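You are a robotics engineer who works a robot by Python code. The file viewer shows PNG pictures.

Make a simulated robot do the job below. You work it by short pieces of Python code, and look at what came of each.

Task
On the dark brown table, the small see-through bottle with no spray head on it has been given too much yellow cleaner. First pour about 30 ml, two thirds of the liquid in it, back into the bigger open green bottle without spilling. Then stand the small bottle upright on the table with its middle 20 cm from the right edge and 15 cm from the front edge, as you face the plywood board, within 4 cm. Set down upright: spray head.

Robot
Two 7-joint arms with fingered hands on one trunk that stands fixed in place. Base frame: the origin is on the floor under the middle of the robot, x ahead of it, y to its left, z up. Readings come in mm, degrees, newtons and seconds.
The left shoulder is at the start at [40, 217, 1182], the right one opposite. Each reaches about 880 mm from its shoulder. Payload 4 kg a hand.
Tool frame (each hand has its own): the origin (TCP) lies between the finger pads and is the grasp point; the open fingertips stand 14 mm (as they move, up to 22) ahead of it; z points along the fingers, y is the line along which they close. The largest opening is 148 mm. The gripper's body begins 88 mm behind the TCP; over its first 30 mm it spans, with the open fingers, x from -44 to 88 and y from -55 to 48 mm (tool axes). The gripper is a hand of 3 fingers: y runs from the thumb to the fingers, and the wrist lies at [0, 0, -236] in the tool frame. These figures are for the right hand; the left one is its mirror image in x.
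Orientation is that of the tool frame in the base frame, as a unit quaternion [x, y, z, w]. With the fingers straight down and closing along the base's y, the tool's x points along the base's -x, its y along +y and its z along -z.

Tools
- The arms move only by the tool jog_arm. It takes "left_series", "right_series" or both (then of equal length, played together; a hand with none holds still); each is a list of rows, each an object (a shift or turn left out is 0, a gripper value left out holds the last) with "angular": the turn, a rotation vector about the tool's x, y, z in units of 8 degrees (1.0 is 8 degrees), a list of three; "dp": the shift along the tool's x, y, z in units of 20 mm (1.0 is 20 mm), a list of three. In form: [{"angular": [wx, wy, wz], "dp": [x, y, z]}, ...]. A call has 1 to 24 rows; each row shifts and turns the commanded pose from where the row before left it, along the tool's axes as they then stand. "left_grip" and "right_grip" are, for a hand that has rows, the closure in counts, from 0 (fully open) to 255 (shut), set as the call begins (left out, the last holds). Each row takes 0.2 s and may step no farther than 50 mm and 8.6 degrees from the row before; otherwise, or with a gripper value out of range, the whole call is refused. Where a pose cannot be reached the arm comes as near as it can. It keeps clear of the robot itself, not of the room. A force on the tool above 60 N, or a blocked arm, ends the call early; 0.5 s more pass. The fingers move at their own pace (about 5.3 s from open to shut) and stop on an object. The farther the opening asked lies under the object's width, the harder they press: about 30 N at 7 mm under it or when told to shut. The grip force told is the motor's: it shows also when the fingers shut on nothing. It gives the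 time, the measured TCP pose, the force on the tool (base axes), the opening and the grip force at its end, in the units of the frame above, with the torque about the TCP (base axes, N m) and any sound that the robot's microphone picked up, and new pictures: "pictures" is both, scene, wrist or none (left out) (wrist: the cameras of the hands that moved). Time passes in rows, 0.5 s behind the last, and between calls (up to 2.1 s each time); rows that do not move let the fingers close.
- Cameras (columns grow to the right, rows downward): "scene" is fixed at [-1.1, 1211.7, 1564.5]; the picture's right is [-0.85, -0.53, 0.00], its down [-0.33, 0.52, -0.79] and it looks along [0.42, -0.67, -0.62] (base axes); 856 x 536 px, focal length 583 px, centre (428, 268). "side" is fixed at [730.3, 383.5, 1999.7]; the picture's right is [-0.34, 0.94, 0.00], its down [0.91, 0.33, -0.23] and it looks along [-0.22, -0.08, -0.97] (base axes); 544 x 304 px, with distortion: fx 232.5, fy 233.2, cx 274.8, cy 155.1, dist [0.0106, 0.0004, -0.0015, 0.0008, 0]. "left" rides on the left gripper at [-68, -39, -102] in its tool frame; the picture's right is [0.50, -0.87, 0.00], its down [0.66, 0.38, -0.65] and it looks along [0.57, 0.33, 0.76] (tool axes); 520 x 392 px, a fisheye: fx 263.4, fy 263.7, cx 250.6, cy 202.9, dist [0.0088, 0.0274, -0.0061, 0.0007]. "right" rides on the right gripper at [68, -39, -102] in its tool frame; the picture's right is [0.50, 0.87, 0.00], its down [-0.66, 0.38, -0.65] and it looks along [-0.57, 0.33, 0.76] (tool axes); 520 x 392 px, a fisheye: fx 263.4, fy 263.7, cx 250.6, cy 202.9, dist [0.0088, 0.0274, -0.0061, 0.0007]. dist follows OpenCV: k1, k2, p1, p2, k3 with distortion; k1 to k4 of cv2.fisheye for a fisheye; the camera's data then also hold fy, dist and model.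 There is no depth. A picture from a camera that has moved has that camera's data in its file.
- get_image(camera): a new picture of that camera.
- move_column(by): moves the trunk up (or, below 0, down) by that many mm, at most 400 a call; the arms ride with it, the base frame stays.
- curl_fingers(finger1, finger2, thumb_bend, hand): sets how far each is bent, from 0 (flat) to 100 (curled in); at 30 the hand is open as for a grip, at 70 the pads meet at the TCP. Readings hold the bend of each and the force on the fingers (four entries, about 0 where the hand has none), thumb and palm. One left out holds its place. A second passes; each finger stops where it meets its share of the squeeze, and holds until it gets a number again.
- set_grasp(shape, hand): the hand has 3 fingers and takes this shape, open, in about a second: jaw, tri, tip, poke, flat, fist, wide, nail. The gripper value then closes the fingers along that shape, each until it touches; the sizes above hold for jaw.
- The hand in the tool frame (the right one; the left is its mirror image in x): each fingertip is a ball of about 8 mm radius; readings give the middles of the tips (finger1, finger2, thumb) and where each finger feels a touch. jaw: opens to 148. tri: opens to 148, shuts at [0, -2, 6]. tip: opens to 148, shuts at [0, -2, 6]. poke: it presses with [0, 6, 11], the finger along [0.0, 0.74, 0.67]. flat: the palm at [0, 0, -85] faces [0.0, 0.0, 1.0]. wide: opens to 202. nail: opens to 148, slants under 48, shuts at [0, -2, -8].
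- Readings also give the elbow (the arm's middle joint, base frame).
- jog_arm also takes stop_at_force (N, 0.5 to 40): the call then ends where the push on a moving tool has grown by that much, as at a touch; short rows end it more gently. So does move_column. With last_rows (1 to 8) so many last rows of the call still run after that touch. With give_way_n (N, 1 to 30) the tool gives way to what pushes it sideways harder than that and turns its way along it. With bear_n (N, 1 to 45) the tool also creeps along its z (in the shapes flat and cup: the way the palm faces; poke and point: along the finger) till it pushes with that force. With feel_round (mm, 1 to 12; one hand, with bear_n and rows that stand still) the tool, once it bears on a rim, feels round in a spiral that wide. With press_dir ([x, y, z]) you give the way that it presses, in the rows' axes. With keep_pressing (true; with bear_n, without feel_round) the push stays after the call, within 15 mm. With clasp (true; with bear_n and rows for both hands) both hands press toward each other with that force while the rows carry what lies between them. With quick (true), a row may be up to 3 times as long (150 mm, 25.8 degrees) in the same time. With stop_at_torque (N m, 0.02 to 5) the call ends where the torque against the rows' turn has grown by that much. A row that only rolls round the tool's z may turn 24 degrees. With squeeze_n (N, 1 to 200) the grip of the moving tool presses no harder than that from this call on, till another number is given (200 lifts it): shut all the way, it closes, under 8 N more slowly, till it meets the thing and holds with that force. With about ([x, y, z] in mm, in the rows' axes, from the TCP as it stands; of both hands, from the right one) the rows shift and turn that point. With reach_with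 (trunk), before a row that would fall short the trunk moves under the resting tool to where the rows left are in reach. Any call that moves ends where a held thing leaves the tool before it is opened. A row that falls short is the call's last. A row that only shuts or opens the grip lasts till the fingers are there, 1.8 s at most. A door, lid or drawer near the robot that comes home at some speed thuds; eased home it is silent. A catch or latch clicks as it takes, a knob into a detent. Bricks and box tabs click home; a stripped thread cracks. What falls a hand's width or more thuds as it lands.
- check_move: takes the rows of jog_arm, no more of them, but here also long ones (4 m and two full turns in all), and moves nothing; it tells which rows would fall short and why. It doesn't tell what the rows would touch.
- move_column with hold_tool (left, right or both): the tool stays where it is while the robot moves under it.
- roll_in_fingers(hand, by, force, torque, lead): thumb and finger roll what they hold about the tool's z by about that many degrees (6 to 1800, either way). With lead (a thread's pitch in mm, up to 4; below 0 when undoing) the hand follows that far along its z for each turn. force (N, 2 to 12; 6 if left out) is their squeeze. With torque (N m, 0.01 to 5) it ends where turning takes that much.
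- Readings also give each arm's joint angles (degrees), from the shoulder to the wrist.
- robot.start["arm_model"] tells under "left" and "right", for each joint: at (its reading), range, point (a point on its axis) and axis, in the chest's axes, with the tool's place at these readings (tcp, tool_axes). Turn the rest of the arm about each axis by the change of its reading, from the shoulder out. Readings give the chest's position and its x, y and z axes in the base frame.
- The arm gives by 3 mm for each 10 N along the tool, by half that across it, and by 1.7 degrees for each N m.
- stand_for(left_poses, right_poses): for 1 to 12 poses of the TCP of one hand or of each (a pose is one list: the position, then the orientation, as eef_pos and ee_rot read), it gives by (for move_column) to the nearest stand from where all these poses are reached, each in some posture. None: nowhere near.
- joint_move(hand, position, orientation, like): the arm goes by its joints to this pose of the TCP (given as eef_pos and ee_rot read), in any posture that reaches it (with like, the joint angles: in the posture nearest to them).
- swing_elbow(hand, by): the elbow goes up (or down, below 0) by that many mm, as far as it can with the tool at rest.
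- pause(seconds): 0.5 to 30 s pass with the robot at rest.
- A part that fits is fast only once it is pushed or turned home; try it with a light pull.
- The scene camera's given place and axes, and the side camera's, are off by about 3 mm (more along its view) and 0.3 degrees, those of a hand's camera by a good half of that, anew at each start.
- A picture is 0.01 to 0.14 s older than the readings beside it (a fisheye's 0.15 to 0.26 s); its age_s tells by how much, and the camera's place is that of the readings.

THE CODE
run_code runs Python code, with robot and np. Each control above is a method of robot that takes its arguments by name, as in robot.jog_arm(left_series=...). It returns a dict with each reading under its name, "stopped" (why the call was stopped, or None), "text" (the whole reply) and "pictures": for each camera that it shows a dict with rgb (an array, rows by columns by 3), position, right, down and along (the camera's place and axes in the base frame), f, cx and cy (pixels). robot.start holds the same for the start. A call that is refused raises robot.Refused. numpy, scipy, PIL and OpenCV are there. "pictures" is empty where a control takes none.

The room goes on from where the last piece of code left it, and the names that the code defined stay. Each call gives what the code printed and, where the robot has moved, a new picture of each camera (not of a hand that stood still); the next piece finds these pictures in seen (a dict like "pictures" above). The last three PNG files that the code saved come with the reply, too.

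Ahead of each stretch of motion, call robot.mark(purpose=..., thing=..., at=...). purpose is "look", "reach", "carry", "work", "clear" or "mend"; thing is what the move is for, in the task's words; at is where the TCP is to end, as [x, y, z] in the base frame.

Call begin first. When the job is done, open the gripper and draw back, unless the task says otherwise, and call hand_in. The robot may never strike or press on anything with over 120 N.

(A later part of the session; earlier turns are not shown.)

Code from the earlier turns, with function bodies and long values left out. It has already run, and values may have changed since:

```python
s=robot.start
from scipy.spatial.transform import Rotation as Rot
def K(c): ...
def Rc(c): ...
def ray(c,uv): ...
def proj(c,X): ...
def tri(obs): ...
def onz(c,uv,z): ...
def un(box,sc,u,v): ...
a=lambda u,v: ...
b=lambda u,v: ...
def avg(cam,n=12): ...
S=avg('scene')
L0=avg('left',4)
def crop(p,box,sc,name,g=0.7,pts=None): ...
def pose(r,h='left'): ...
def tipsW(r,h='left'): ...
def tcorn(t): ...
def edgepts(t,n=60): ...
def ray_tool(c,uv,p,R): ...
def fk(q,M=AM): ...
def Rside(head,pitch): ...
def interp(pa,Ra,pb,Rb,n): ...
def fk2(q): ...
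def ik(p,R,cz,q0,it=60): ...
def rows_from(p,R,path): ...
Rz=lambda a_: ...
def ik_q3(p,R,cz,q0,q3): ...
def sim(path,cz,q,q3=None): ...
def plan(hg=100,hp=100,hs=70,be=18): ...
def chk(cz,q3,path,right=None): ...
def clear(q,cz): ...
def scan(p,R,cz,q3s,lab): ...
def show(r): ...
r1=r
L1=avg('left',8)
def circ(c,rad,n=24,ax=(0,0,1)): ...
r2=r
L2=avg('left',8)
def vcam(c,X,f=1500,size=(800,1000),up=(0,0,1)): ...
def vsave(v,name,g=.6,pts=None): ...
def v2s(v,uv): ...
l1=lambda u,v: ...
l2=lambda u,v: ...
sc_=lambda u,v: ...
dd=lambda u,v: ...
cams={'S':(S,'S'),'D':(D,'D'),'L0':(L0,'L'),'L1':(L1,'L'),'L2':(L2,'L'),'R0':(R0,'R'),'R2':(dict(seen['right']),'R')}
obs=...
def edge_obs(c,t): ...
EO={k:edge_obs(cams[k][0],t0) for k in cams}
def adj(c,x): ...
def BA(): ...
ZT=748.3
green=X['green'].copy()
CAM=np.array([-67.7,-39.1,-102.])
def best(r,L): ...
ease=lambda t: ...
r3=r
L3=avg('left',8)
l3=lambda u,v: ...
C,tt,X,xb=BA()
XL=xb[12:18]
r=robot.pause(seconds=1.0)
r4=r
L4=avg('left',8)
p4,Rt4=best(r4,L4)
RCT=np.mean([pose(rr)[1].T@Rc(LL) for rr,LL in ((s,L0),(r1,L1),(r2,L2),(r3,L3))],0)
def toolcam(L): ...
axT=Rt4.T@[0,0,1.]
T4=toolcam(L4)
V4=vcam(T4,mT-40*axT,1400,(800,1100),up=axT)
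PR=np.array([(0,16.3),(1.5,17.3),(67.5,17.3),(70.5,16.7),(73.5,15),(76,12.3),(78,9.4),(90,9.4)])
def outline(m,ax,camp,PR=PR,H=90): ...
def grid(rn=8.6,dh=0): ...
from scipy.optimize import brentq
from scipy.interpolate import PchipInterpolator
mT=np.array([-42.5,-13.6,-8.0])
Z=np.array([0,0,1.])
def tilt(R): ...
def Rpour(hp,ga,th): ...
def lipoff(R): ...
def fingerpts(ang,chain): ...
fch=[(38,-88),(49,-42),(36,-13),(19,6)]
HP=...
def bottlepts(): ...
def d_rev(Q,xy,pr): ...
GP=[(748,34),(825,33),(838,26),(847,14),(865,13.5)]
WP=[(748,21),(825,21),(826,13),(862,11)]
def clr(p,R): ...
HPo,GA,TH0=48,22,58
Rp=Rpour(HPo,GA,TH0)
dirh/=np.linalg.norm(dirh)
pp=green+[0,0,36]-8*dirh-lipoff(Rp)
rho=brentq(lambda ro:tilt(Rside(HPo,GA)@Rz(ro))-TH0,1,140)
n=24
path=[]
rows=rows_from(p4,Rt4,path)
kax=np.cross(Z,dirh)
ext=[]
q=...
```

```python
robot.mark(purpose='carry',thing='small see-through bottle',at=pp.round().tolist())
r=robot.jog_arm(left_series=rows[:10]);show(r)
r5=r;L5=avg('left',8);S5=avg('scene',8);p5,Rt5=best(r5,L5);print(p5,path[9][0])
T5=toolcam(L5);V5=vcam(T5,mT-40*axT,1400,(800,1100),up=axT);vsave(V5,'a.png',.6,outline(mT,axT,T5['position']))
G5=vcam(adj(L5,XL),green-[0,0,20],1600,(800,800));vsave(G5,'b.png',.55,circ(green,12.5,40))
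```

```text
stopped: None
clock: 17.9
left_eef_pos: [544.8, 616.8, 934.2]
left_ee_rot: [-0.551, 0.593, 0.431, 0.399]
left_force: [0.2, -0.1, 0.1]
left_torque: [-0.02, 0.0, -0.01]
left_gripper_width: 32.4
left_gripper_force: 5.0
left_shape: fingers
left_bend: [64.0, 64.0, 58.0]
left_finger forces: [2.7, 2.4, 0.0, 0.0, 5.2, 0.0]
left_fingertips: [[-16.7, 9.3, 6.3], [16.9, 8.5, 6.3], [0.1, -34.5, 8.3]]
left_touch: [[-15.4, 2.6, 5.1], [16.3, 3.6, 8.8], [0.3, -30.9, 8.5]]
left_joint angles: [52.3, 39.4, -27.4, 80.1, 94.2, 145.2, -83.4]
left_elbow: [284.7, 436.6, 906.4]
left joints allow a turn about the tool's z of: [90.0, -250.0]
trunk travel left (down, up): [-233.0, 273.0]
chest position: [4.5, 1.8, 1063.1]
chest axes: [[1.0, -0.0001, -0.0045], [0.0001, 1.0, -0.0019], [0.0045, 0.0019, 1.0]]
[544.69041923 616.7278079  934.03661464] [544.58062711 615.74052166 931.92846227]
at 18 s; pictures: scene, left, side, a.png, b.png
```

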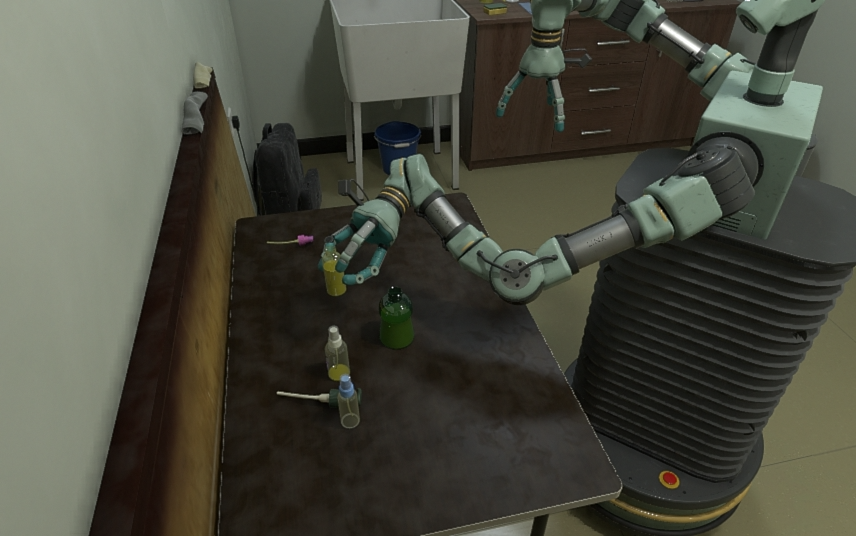

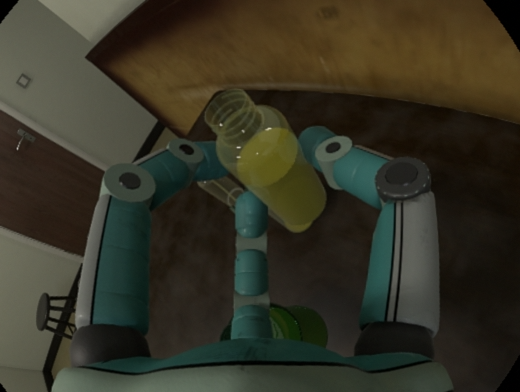

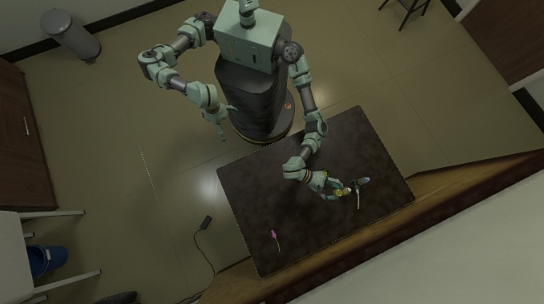

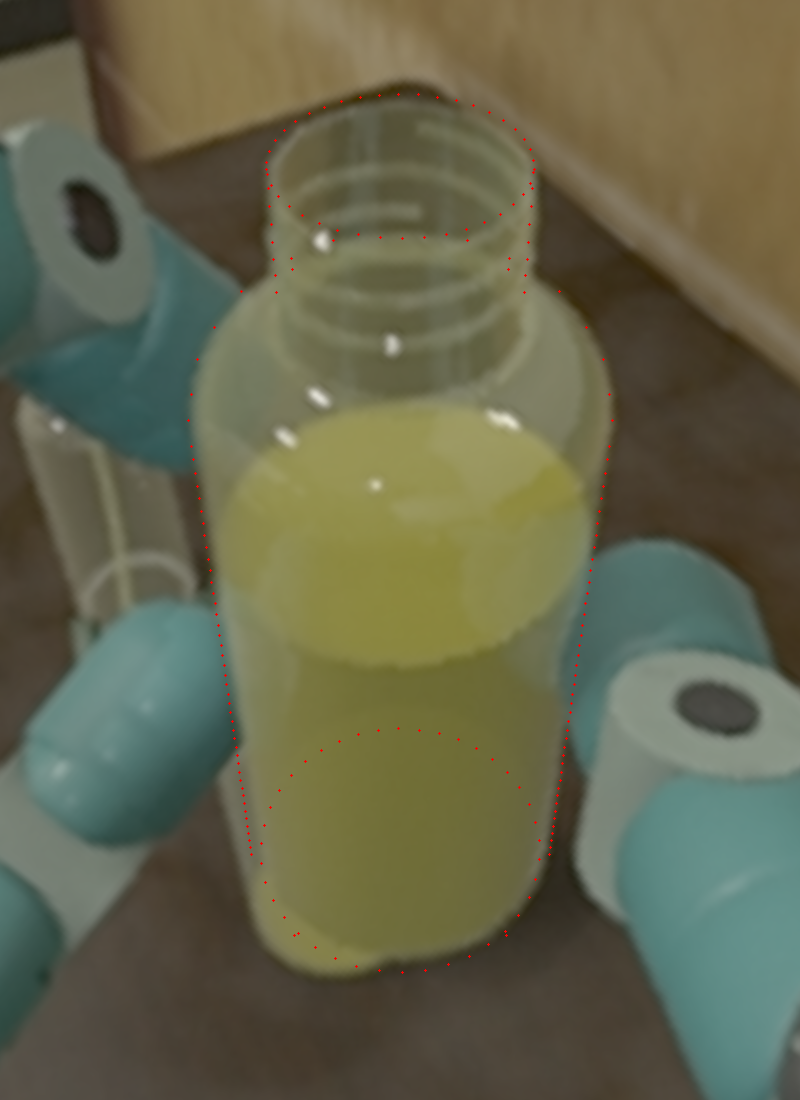

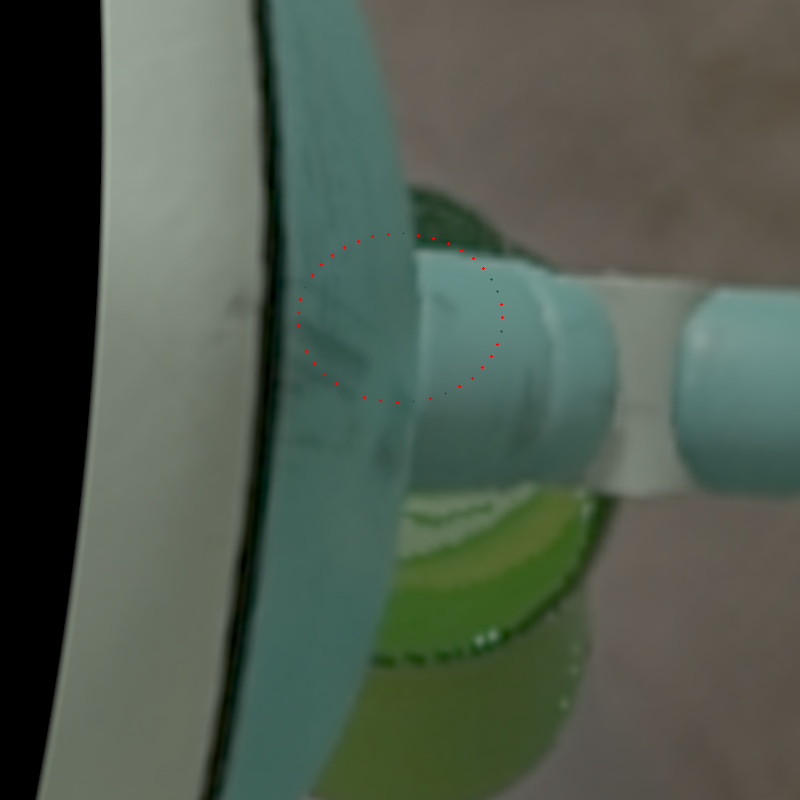

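```python
L5b=avg('left',8);print(L5['position'],L5b['position'],L5['along'],L5b['along'],L5['right'],L5b['right'],L5b['age_s'],np.abs(L5b['f32']-L5['f32']).mean())
G5=vcam(adj(L5b,XL),green-[0,0,20],1600,(800,800));vsave(G5,'b.png',.55,circ(green,12.5,40))
E=np.vstack(edgepts(tt))
crop(L5b,(0,0,520,392),3,'a.png',.6,proj(adj(L5b,XL),np.vstack([E,circ(green,12.5),circ(X['wliq'],19),circ(np.r_[green[:2],ZT],33)])))
print(np.degrees(Rot.from_matrix(Rt5.T@path[9][1]).as_rotvec()))
```

```text
[ 588.8  539.8 1026.9] [ 588.8  539.8 1026.9] [-0.3731  0.5508 -0.7466] [-0.3731  0.5508 -0.7466] [ 0.8254 -0.1703 -0.5382] [ 0.8254 -0.1703 -0.5382] 0.213 0.32128754
[-0.35532296  0.24186048  0.01616028]
at 18 s; pictures: b.png, a.png
```

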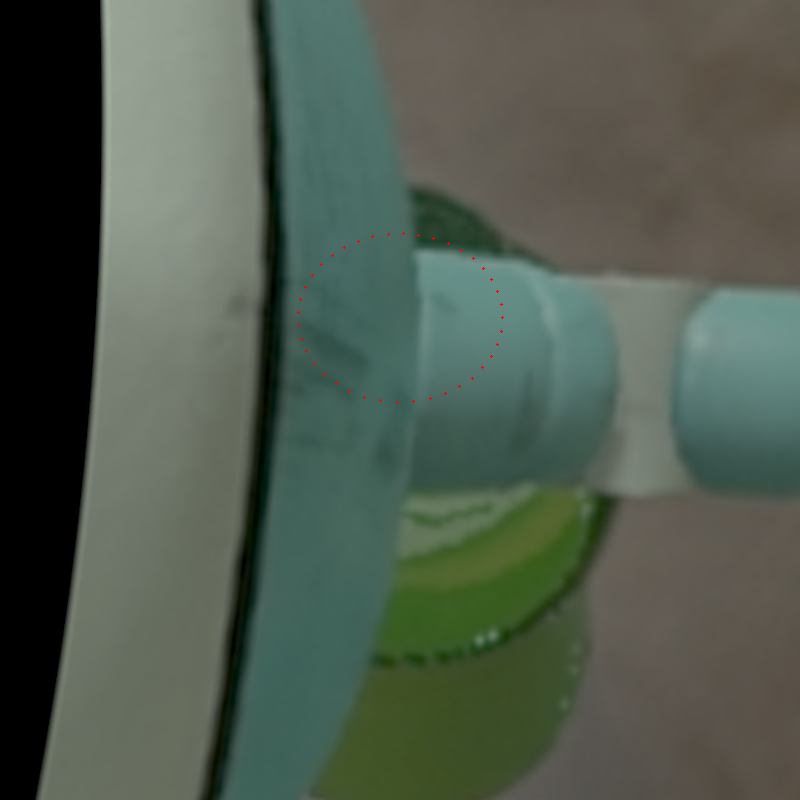

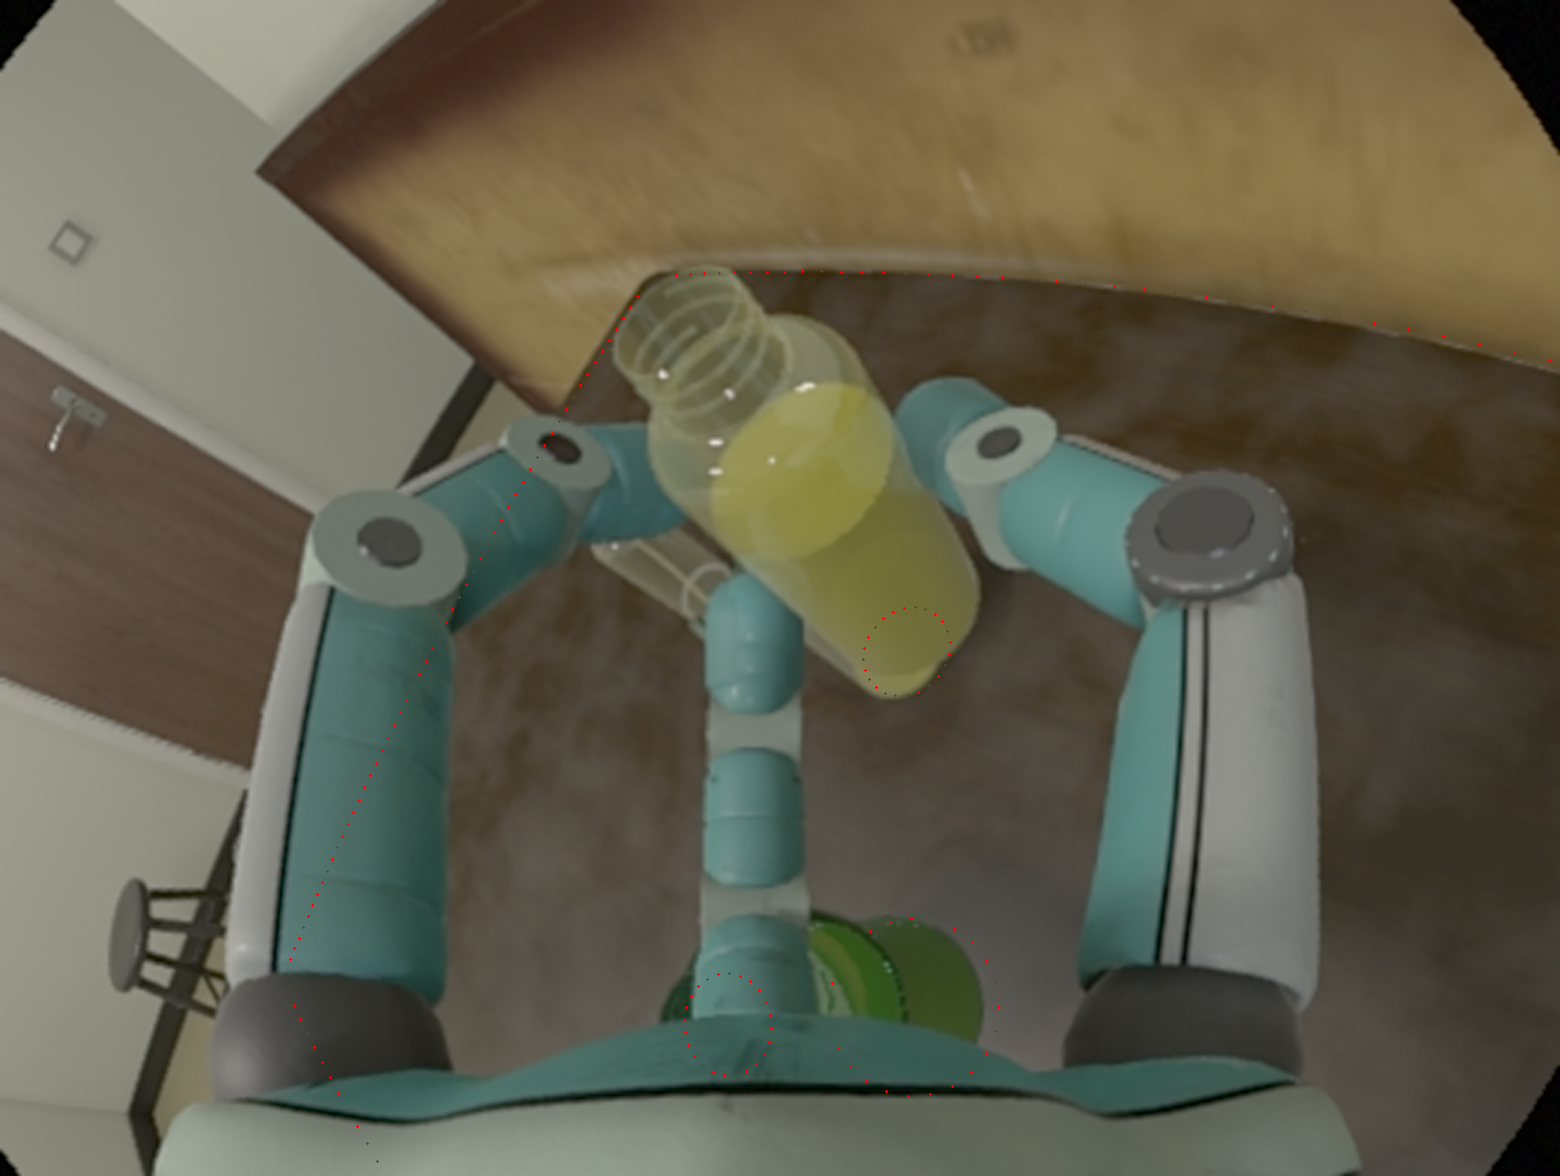

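```python
STILL={'dp':[0,0,0],'angular':[0,0,0]}
robot.mark(purpose='carry',thing='small see-through bottle',at=pp.round().tolist())
r=robot.jog_arm(left_series=rows[10:]+[STILL]*2);show(r)
cmd=path[-1]
r6=r;L6=avg('left',8);S6=avg('scene',8);D6=avg('side',8);p6,Rt6=best(r6,L6);print(p6,cmd[0],tilt(Rt6))
def views(L,Sx,p,R):
    La=adj(L,XL);T=toolcam(L);Tw=dict(T);Tw['position']=p+R@T['position'];Tw['right'],Tw['down'],Tw['along']=(R@Rc(T)).T
    V=vcam(Tw,(green+p+R@(mT-35*axT))/2,1000,(1100,900));vsave(V,'a.png',.6,np.vstack([outline(p+R@mT,R@axT,Tw['position']),circ(green,12.5,40)]))
    Sa=adj(Sx,xb[:6]);W=vcam(Sa,green+[0,0,15],6000,(900,1000));vsave(W,'b.png',.6,np.vstack([outline(p+R@mT,R@axT,Sa['position']),circ(green,12.5,40)]));return V,W
V6,W6=views(L6,S6,p6,Rt6)
```

```text
stopped: None
clock: 21.2
left_eef_pos: [440.3, 596.8, 899.7]
left_ee_rot: [0.105, 0.823, 0.457, 0.321]
left_force: [-0.5, -0.3, -0.6]
left_mean force: [-0.11, 0.24, -0.47]
left_torque: [0.04, 0.04, -0.03]
left_gripper_width: 32.4
left_gripper_force: 4.9
left_shape: fingers
left_bend: [64.0, 64.0, 57.0]
left_finger forces: [2.5, 2.4, 0.0, 0.1, 5.3, 0.0]
left_fingertips: [[-17.0, 8.8, 5.3], [16.9, 8.5, 6.3], [0.1, -34.5, 8.3]]
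left_touch: [[-16.3, 2.3, 5.3], [16.1, 3.2, 8.7], [0.6, -30.1, 7.6]]
left_joint angles: [-14.0, 76.4, 9.4, 129.3, 156.5, 103.7, -101.1]
left_elbow: [48.5, 574.7, 977.3]
left joints allow a turn about the tool's z of: [80.0, -360.0]
trunk travel left (down, up): [-233.0, 273.0]
chest position: [2.8, 1.5, 1061.6]
chest axes: [[1.0, 0.0, -0.0035], [0.0, 1.0, -0.0022], [0.0035, 0.0022, 1.0]]
[440.14730186 596.19974866 899.44188218] [440.94489266 594.29721635 898.3436875 ] 58.07751431702904
at 22 s; pictures: scene, left, side, a.png, b.png
```

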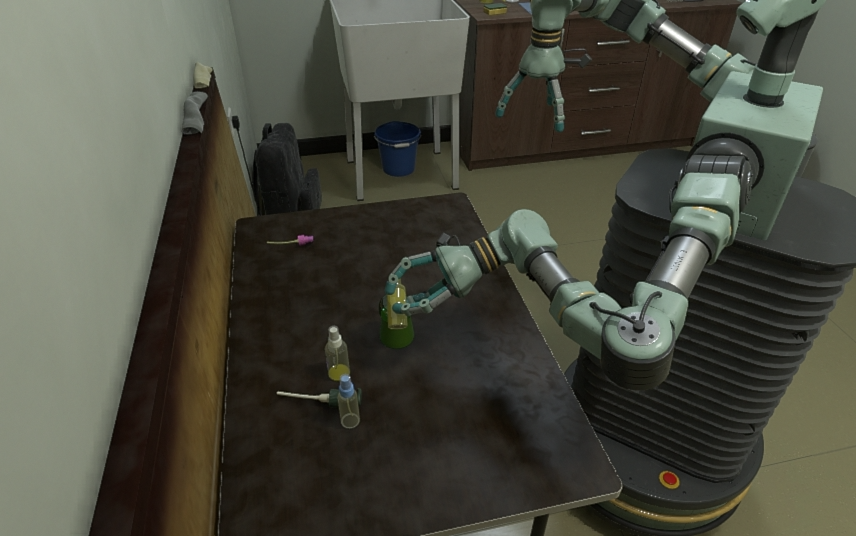

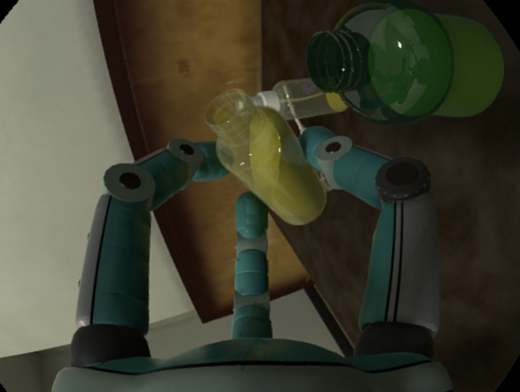

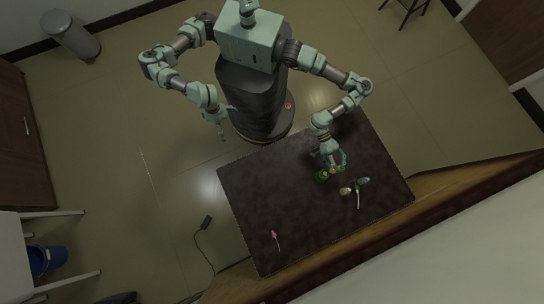

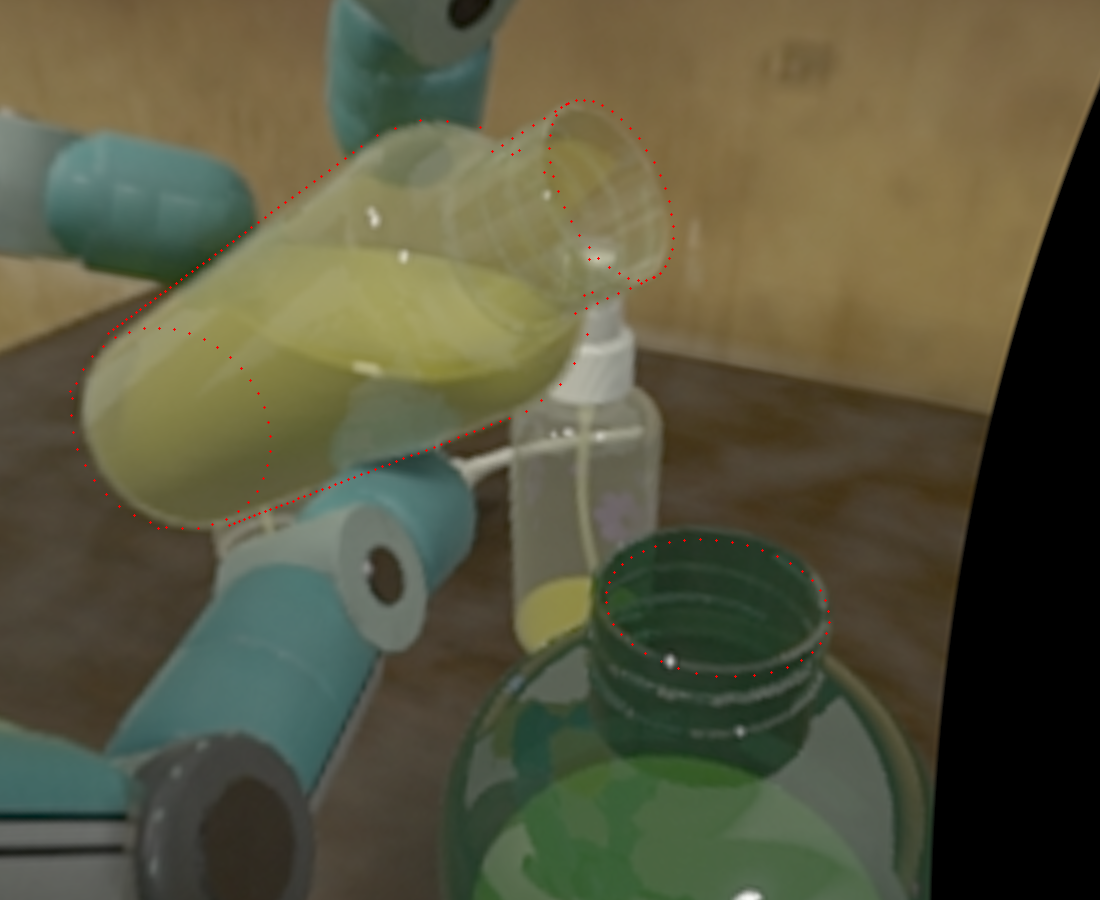

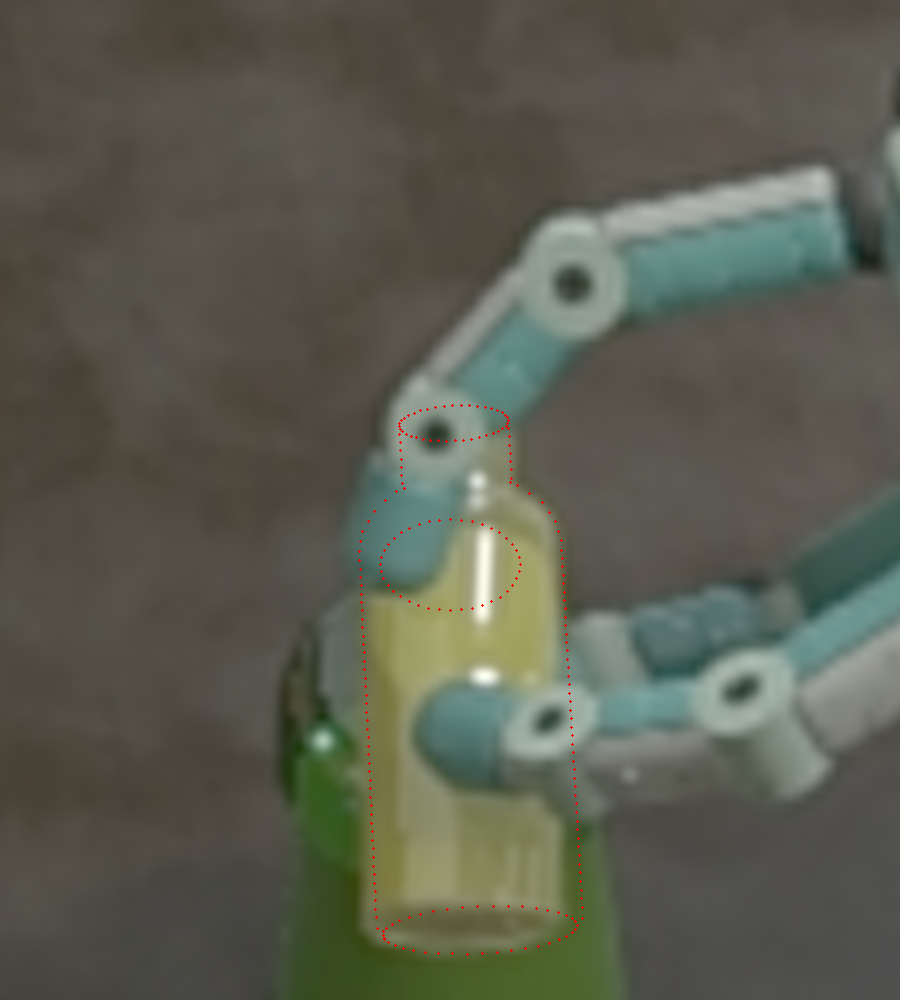

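```python
g0=proj(V6,green)[0];cams['L6']=(L6,'L');EO['L6']=edge_obs(L6,tt)
obs['green']['L6']=v2s(V6,g0+[-6,-9.5])
C,tt,X,xb2=BA()
print(tri([(V6,g0+[-6,-9.5]),(adj(S,xb[:6]),obs['green']['S'])]))
green=tri([(V6,g0+[-6,-9.5]),(adj(S,xb[:6]),obs['green']['S'])])[0]
dep=Rt6.T@np.cross(Z,dirh)
bot=mT-90*axT+2.9*dep;mT=mT+.6*dep+Rt6.T@[0,0,-.4];axT=(mT-bot)/np.linalg.norm(mT-bot);print(mT,axT,tilt(Rt6))
V6,W6=views(L6,S6,p6,Rt6)
lip=p6+lipoff(Rt6);print(lip-green,(lip-green)@dirh,(lip-green)@kax)
```

```text
51.480287585608096 [[ 1.5   0.18 -0.27 -0.17  0.2  -0.15]
 [-0.01  1.45  4.9  -0.11 -0.08  0.11]
 [ 0.67  0.99 -1.25 -0.28  0.07  0.23]
 [ 0.43  0.38  0.78 -0.3  -0.06 -0.05]] [634.8   0.4   0.8 899.  599.6 748.5] 44.92229589110832 [2.  1.9 0.  2.6 1.9 1.6]
tube [575.3 783.1 753.1] [0.9 1.6 1.6] {'L1': [-0.1, -0.0], 'L2': [0.3, -0.1], 'S': [0.5, 0.1], 'D': [0.1, 0.3], 'L3': [0.0, -0.2]}
white [515.1 686.2 859.9] [0.8 1.3 1.3] {'L1': [0.3, 0.0], 'L2': [-0.3, 0.0], 'S': [-0.0, 0.0], 'D': [0.0, 0.2]}
blue [432.  758.5 856.9] [1.  1.3 1.4] {'L1': [0.2, 0.2], 'L2': [-0.4, -0.3], 'S': [-0.0, 0.1], 'D': [-0.2, 0.0]}
spout [461.  698.2 753.5] [1.7 2.3 2.7] {'L1': [-0.1, 0.1], 'L2': [-0.0, -0.0], 'D': [0.1, 0.2]}
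liq [574.3 627.6 801.8] [0.8 1.3 1.5] {'L1': [0.5, 0.1], 'L2': [0.5, 0.0], 'S': [-0.1, 0.1], 'L3': [-0.6, 0.0]}
mouth [573.9 627.2 838.4] [0.8 1.3 1.4] {'L1': [-0.3, 0.4], 'L2': [-0.1, 0.0], 'S': [0.1, 0.0], 'L3': [0.2, -0.2]}
bot [574.5 626.7 750.6] [1.1 2.3 3.4] {'L1': [-0.1, -0.3], 'L2': [0.2, -0.1], 'L3': [-0.1, 0.2]}
wliq [515.4 685.8 751.9] [0.9 1.3 1.6] {'L1': [-0.5, -0.2], 'L2': [0.2, 0.2], 'S': [0.0, -0.1], 'D': [0.0, 0.4]}
green [478.9 552.1 865.4] [0.7 1.1 1.3] {'L1': [0.1, -0.2], 'S': [0.2, -0.1], 'D': [0.3, -0.0], 'L6': [0.1, -0.0]}
(array([478.4, 552.7, 865.7]), [0.0, 0.0])
[-42.50452847 -13.76849511  -7.298866  ] [-0.94251501 -0.00956282 -0.33402695] 58.31003195773904
[-5.44824931  7.23407654 35.92280274] -9.04583859533362 0.43369106372663735
at 22 s; pictures: a.png, b.png
```

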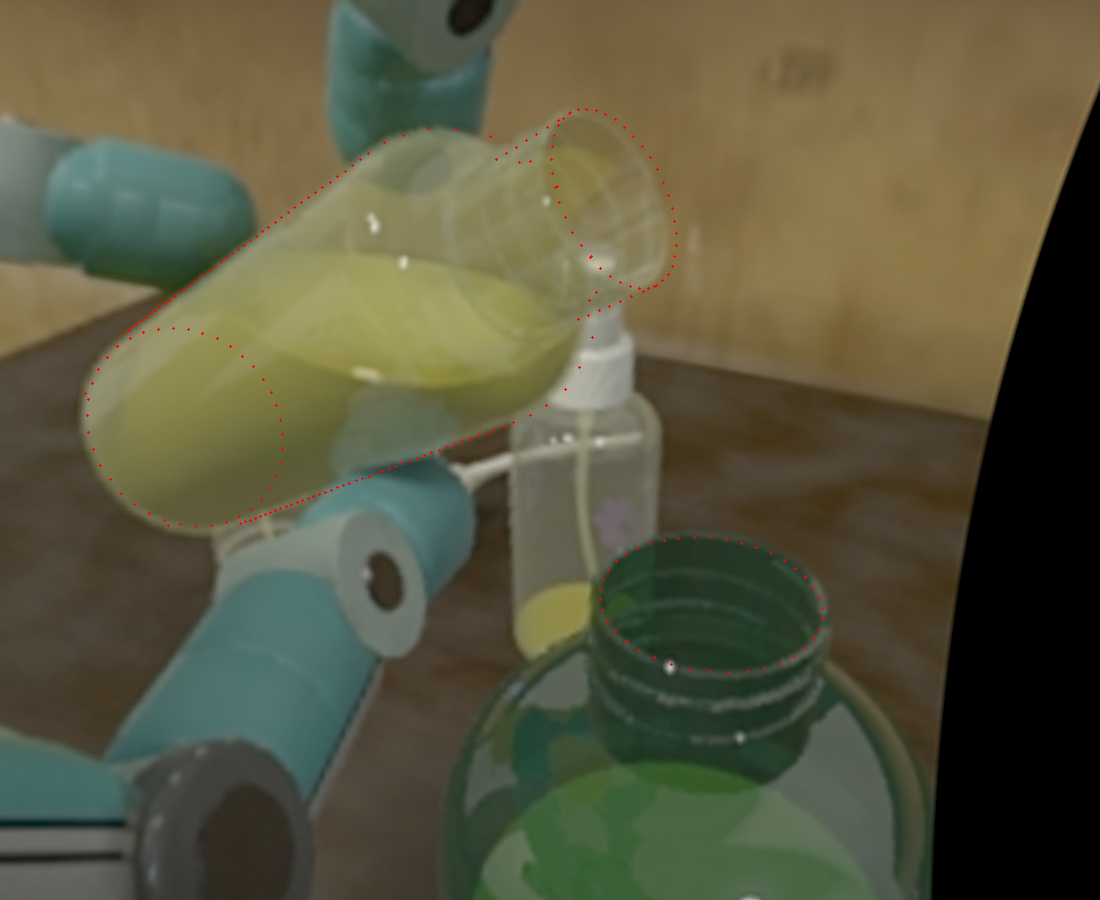

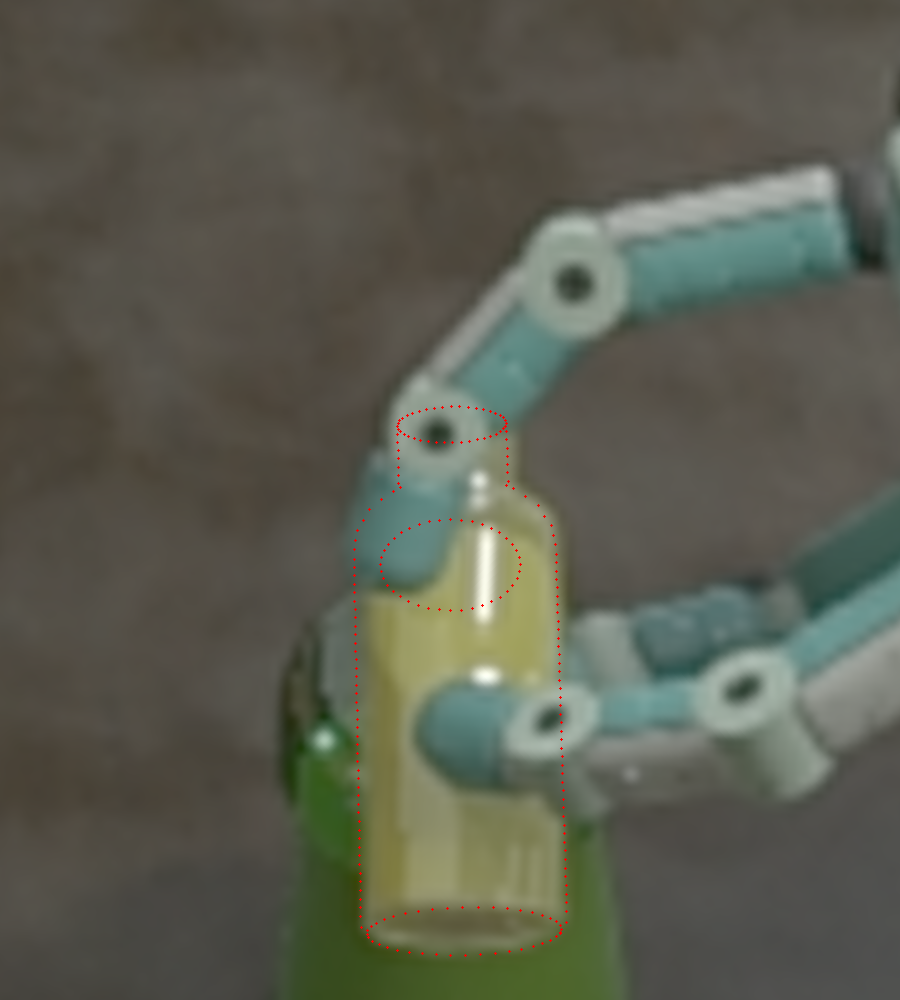

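```python
bot=mT-90*axT;mT=mT-1.1*dep-.4*axT;axT=(mT-bot)/np.linalg.norm(mT-bot)
GP=[(748,34),(825,33),(838,26),(847,14),(865.7,13.5)]
def pourpath(p,R,th1,al1,h1,n,lat=0.,e=ease):
    d=R@axT*[1,1,0];d/=np.linalg.norm(d);k=np.cross(Z,d);l0=p+lipoff(R);l1_=green+al1*d+h1*Z+lat*k;out=[]
    for i in range(1,n+1):
        t=e(i/n);Q=Rot.from_rotvec(k*np.radians((th1-tilt(R))*t)).as_matrix()@R;out.append((l0+(l1_-l0)*t-lipoff(Q),Q))
    return out
pth=pourpath(p6,Rt6,70,-4,13,8)
print([clr(*x)[:2].tolist() for x in pth])
robot.mark(purpose='work',thing='yellow cleaner into the green bottle',at=pth[-1][0].round().tolist())
r=robot.jog_arm(left_series=rows_from(p6,Rt6,pth)+[STILL]);show(r)
def look(r):
    L=avg('left',6);Sx=avg('scene',6);p,R=best(r,L);V,W=views(L,Sx,p,R);l=p+lipoff(R)-green
    print('tilt',round(tilt(R),1),'lip along/lat/up',np.round([l@dirh,l@kax,l[2]],1));return L,Sx,p,R,V,W
r7=r;L7,S7,p7,Rt7,V7,W7=look(r)
```

```text
[[15, 19], [15, 17], [15, 15], [13, 12], [10, 9], [8, 6], [7, 5], [7, 5]]
stopped: None
clock: 23.6
left_eef_pos: [445.8, 591.6, 886.6]
left_ee_rot: [0.156, 0.801, 0.515, 0.261]
left_force: [0.6, -0.6, -0.2]
left_torque: [0.01, 0.0, -0.06]
left_gripper_width: 32.4
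left_gripper_force: 4.8
left_shape: fingers
left_bend: [64.0, 64.0, 57.0]
left_finger forces: [2.5, 2.2, 0.1, 0.0, 5.3, 0.0]
left_fingertips: [[-17.0, 8.8, 5.3], [16.9, 8.5, 6.3], [-0.1, -35.8, 8.4]]
left_touch: [[-16.0, 3.4, 5.0], [16.2, 3.1, 8.8], [-0.5, -29.2, 7.4]]
left_joint angles: [2.4, 76.2, -11.9, 128.1, 145.8, 112.4, -111.5]
left_elbow: [71.9, 568.9, 969.2]
left joints allow a turn about the tool's z of: [70.0, -360.0]
trunk travel left (down, up): [-233.0, 273.0]
chest position: [3.0, 1.4, 1061.6]
chest axes: [[1.0, 0.0, -0.0037], [0.0, 1.0, -0.0022], [0.0037, 0.0022, 1.0]]
tilt 69.8 lip along/lat/up [-2.9  0.5 12.9]
at 24 s; pictures: scene, left, side, a.png, b.png
```

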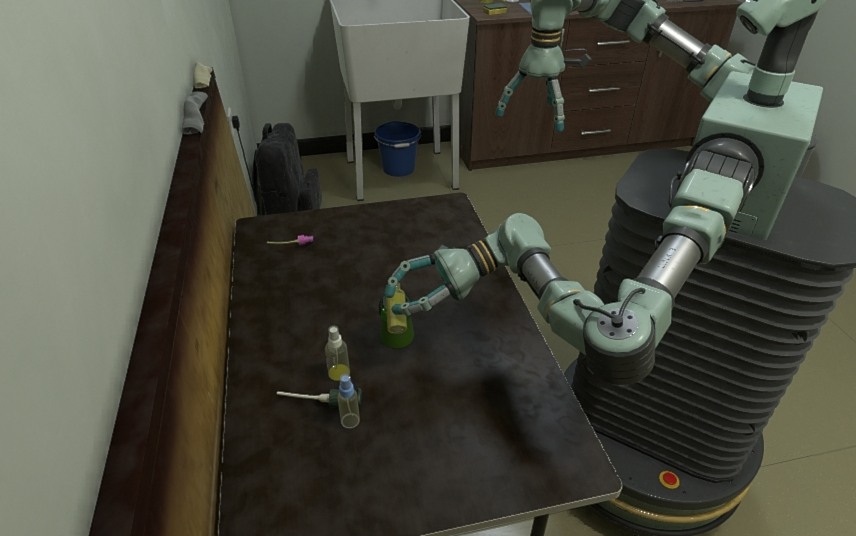

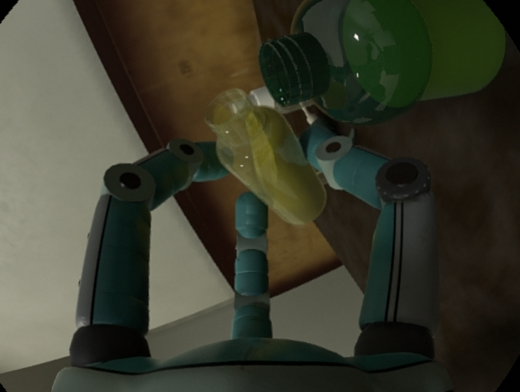

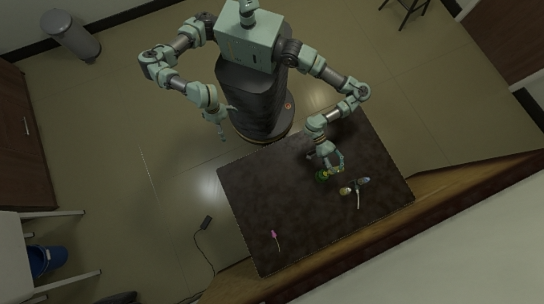

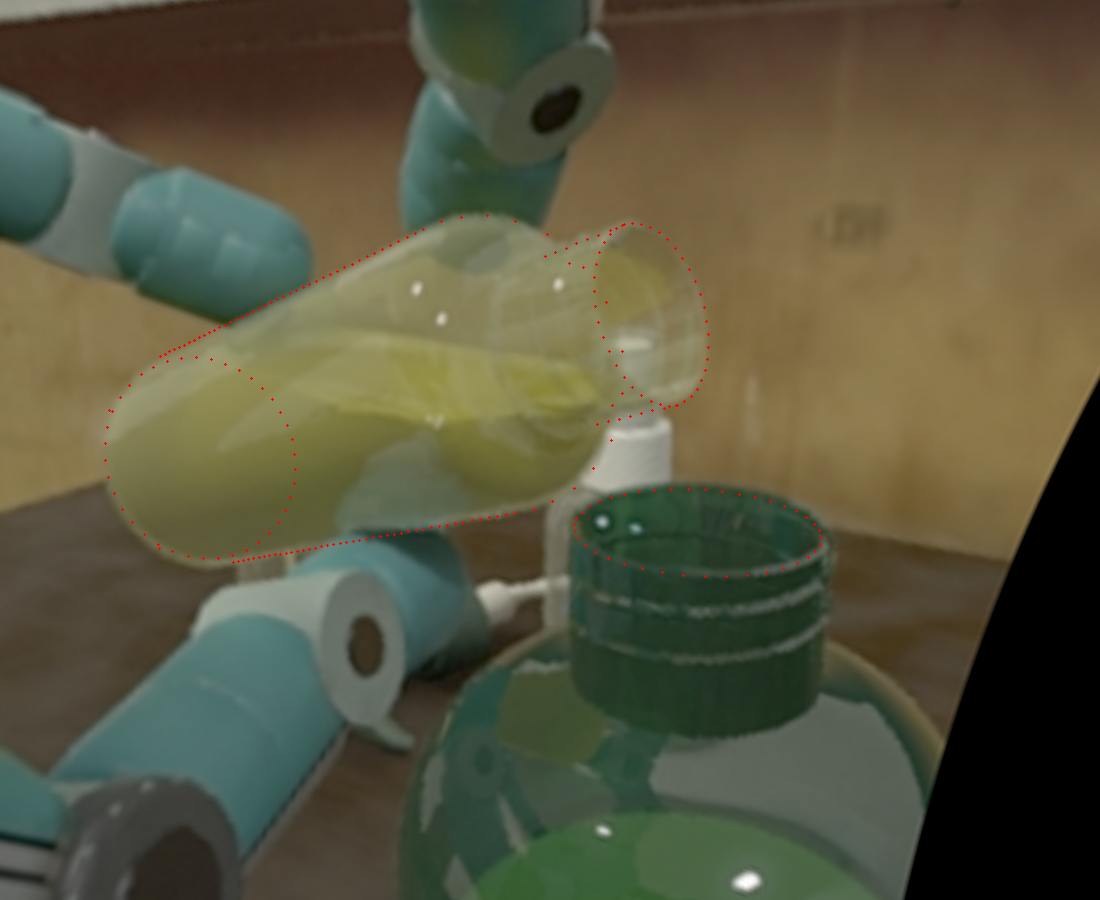

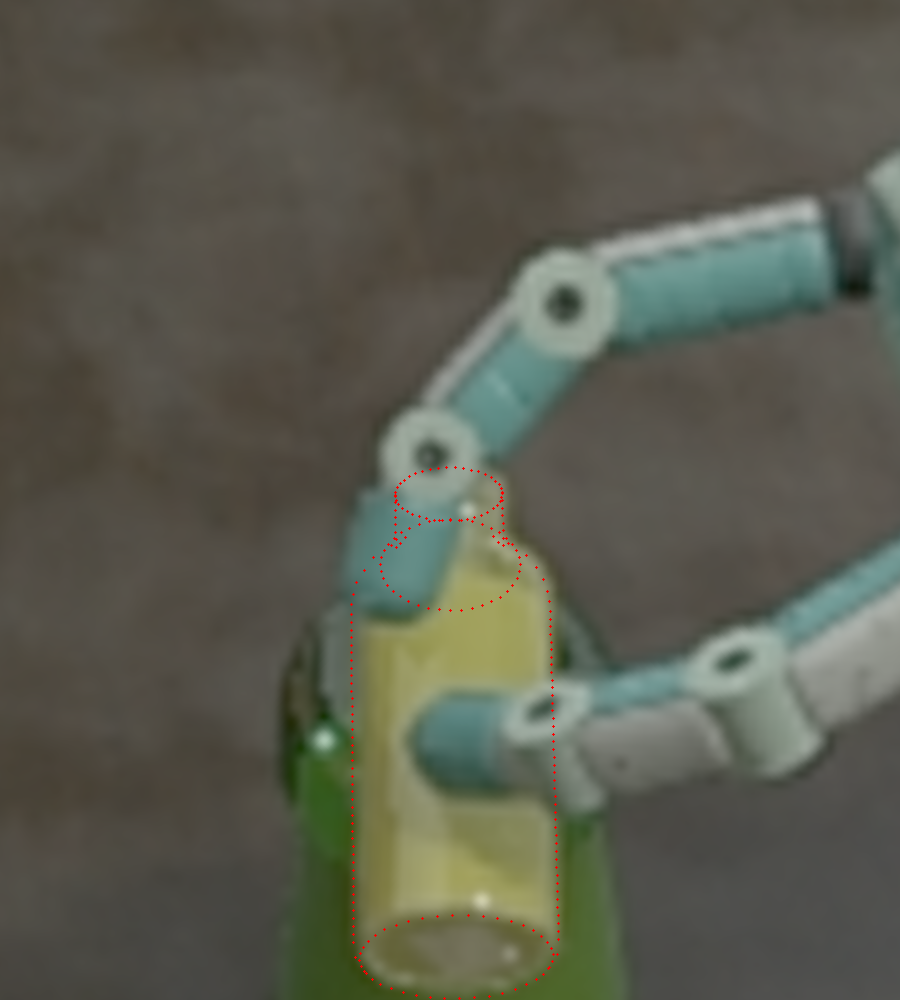

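```python
lin=lambda t:t
A=pourpath(p7,Rt7,74,-3.5,10.5,5,e=lin);B=pourpath(*A[-1],82,-4,8,17,e=lin)
print([clr(*x)[:2].tolist() for x in A+B])
robot.mark(purpose='work',thing='yellow cleaner into the green bottle',at=B[-1][0].round().tolist())
r=robot.jog_arm(left_series=rows_from(p7,Rt7,A+B));show(r)
r8=r;L8,S8,p8,Rt8,V8,W8=look(r)
```

```text
[[6, 4], [7, 4], [7, 4], [7, 4], [8, 4], [8, 4], [8, 4], [8, 4], [9, 4], [9, 4], [9, 4], [9, 4], [10, 4], [10, 5], [10, 5], [10, 5], [11, 5], [11, 5], [11, 5], [11, 5], [12, 5], [12, 5]]
stopped: None
clock: 29.4
left_eef_pos: [446.6, 590.8, 891.2]
left_ee_rot: [0.215, 0.769, 0.571, 0.193]
left_force: [0.1, -0.4, -0.8]
left_torque: [-0.01, 0.0, -0.01]
left_gripper_width: 32.4
left_gripper_force: 5.1
left_shape: fingers
left_bend: [64.0, 64.0, 57.0]
left_finger forces: [2.5, 2.3, 0.0, 0.1, 5.2, 0.0]
left_fingertips: [[-17.0, 8.8, 5.3], [16.9, 8.5, 6.3], [-0.1, -35.8, 8.4]]
left_touch: [[-16.4, 2.7, 4.8], [15.9, 3.6, 8.6], [-0.4, -30.0, 8.2]]
left_joint angles: [10.9, 74.1, -21.2, 127.4, 135.9, 120.6, -127.7]
left_elbow: [83.5, 565.5, 959.3]
left joints allow a turn about the tool's z of: [50.0, -360.0]
trunk travel left (down, up): [-233.0, 273.0]
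chest position: [3.1, 1.3, 1061.5]
chest axes: [[1.0, 0.0, -0.0037], [0.0, 1.0, -0.0021], [0.0037, 0.0021, 1.0]]
tilt 82.5 lip along/lat/up [-4.8  0.2  7.1]
at 30 s; pictures: scene, left, side, a.png, b.png
```

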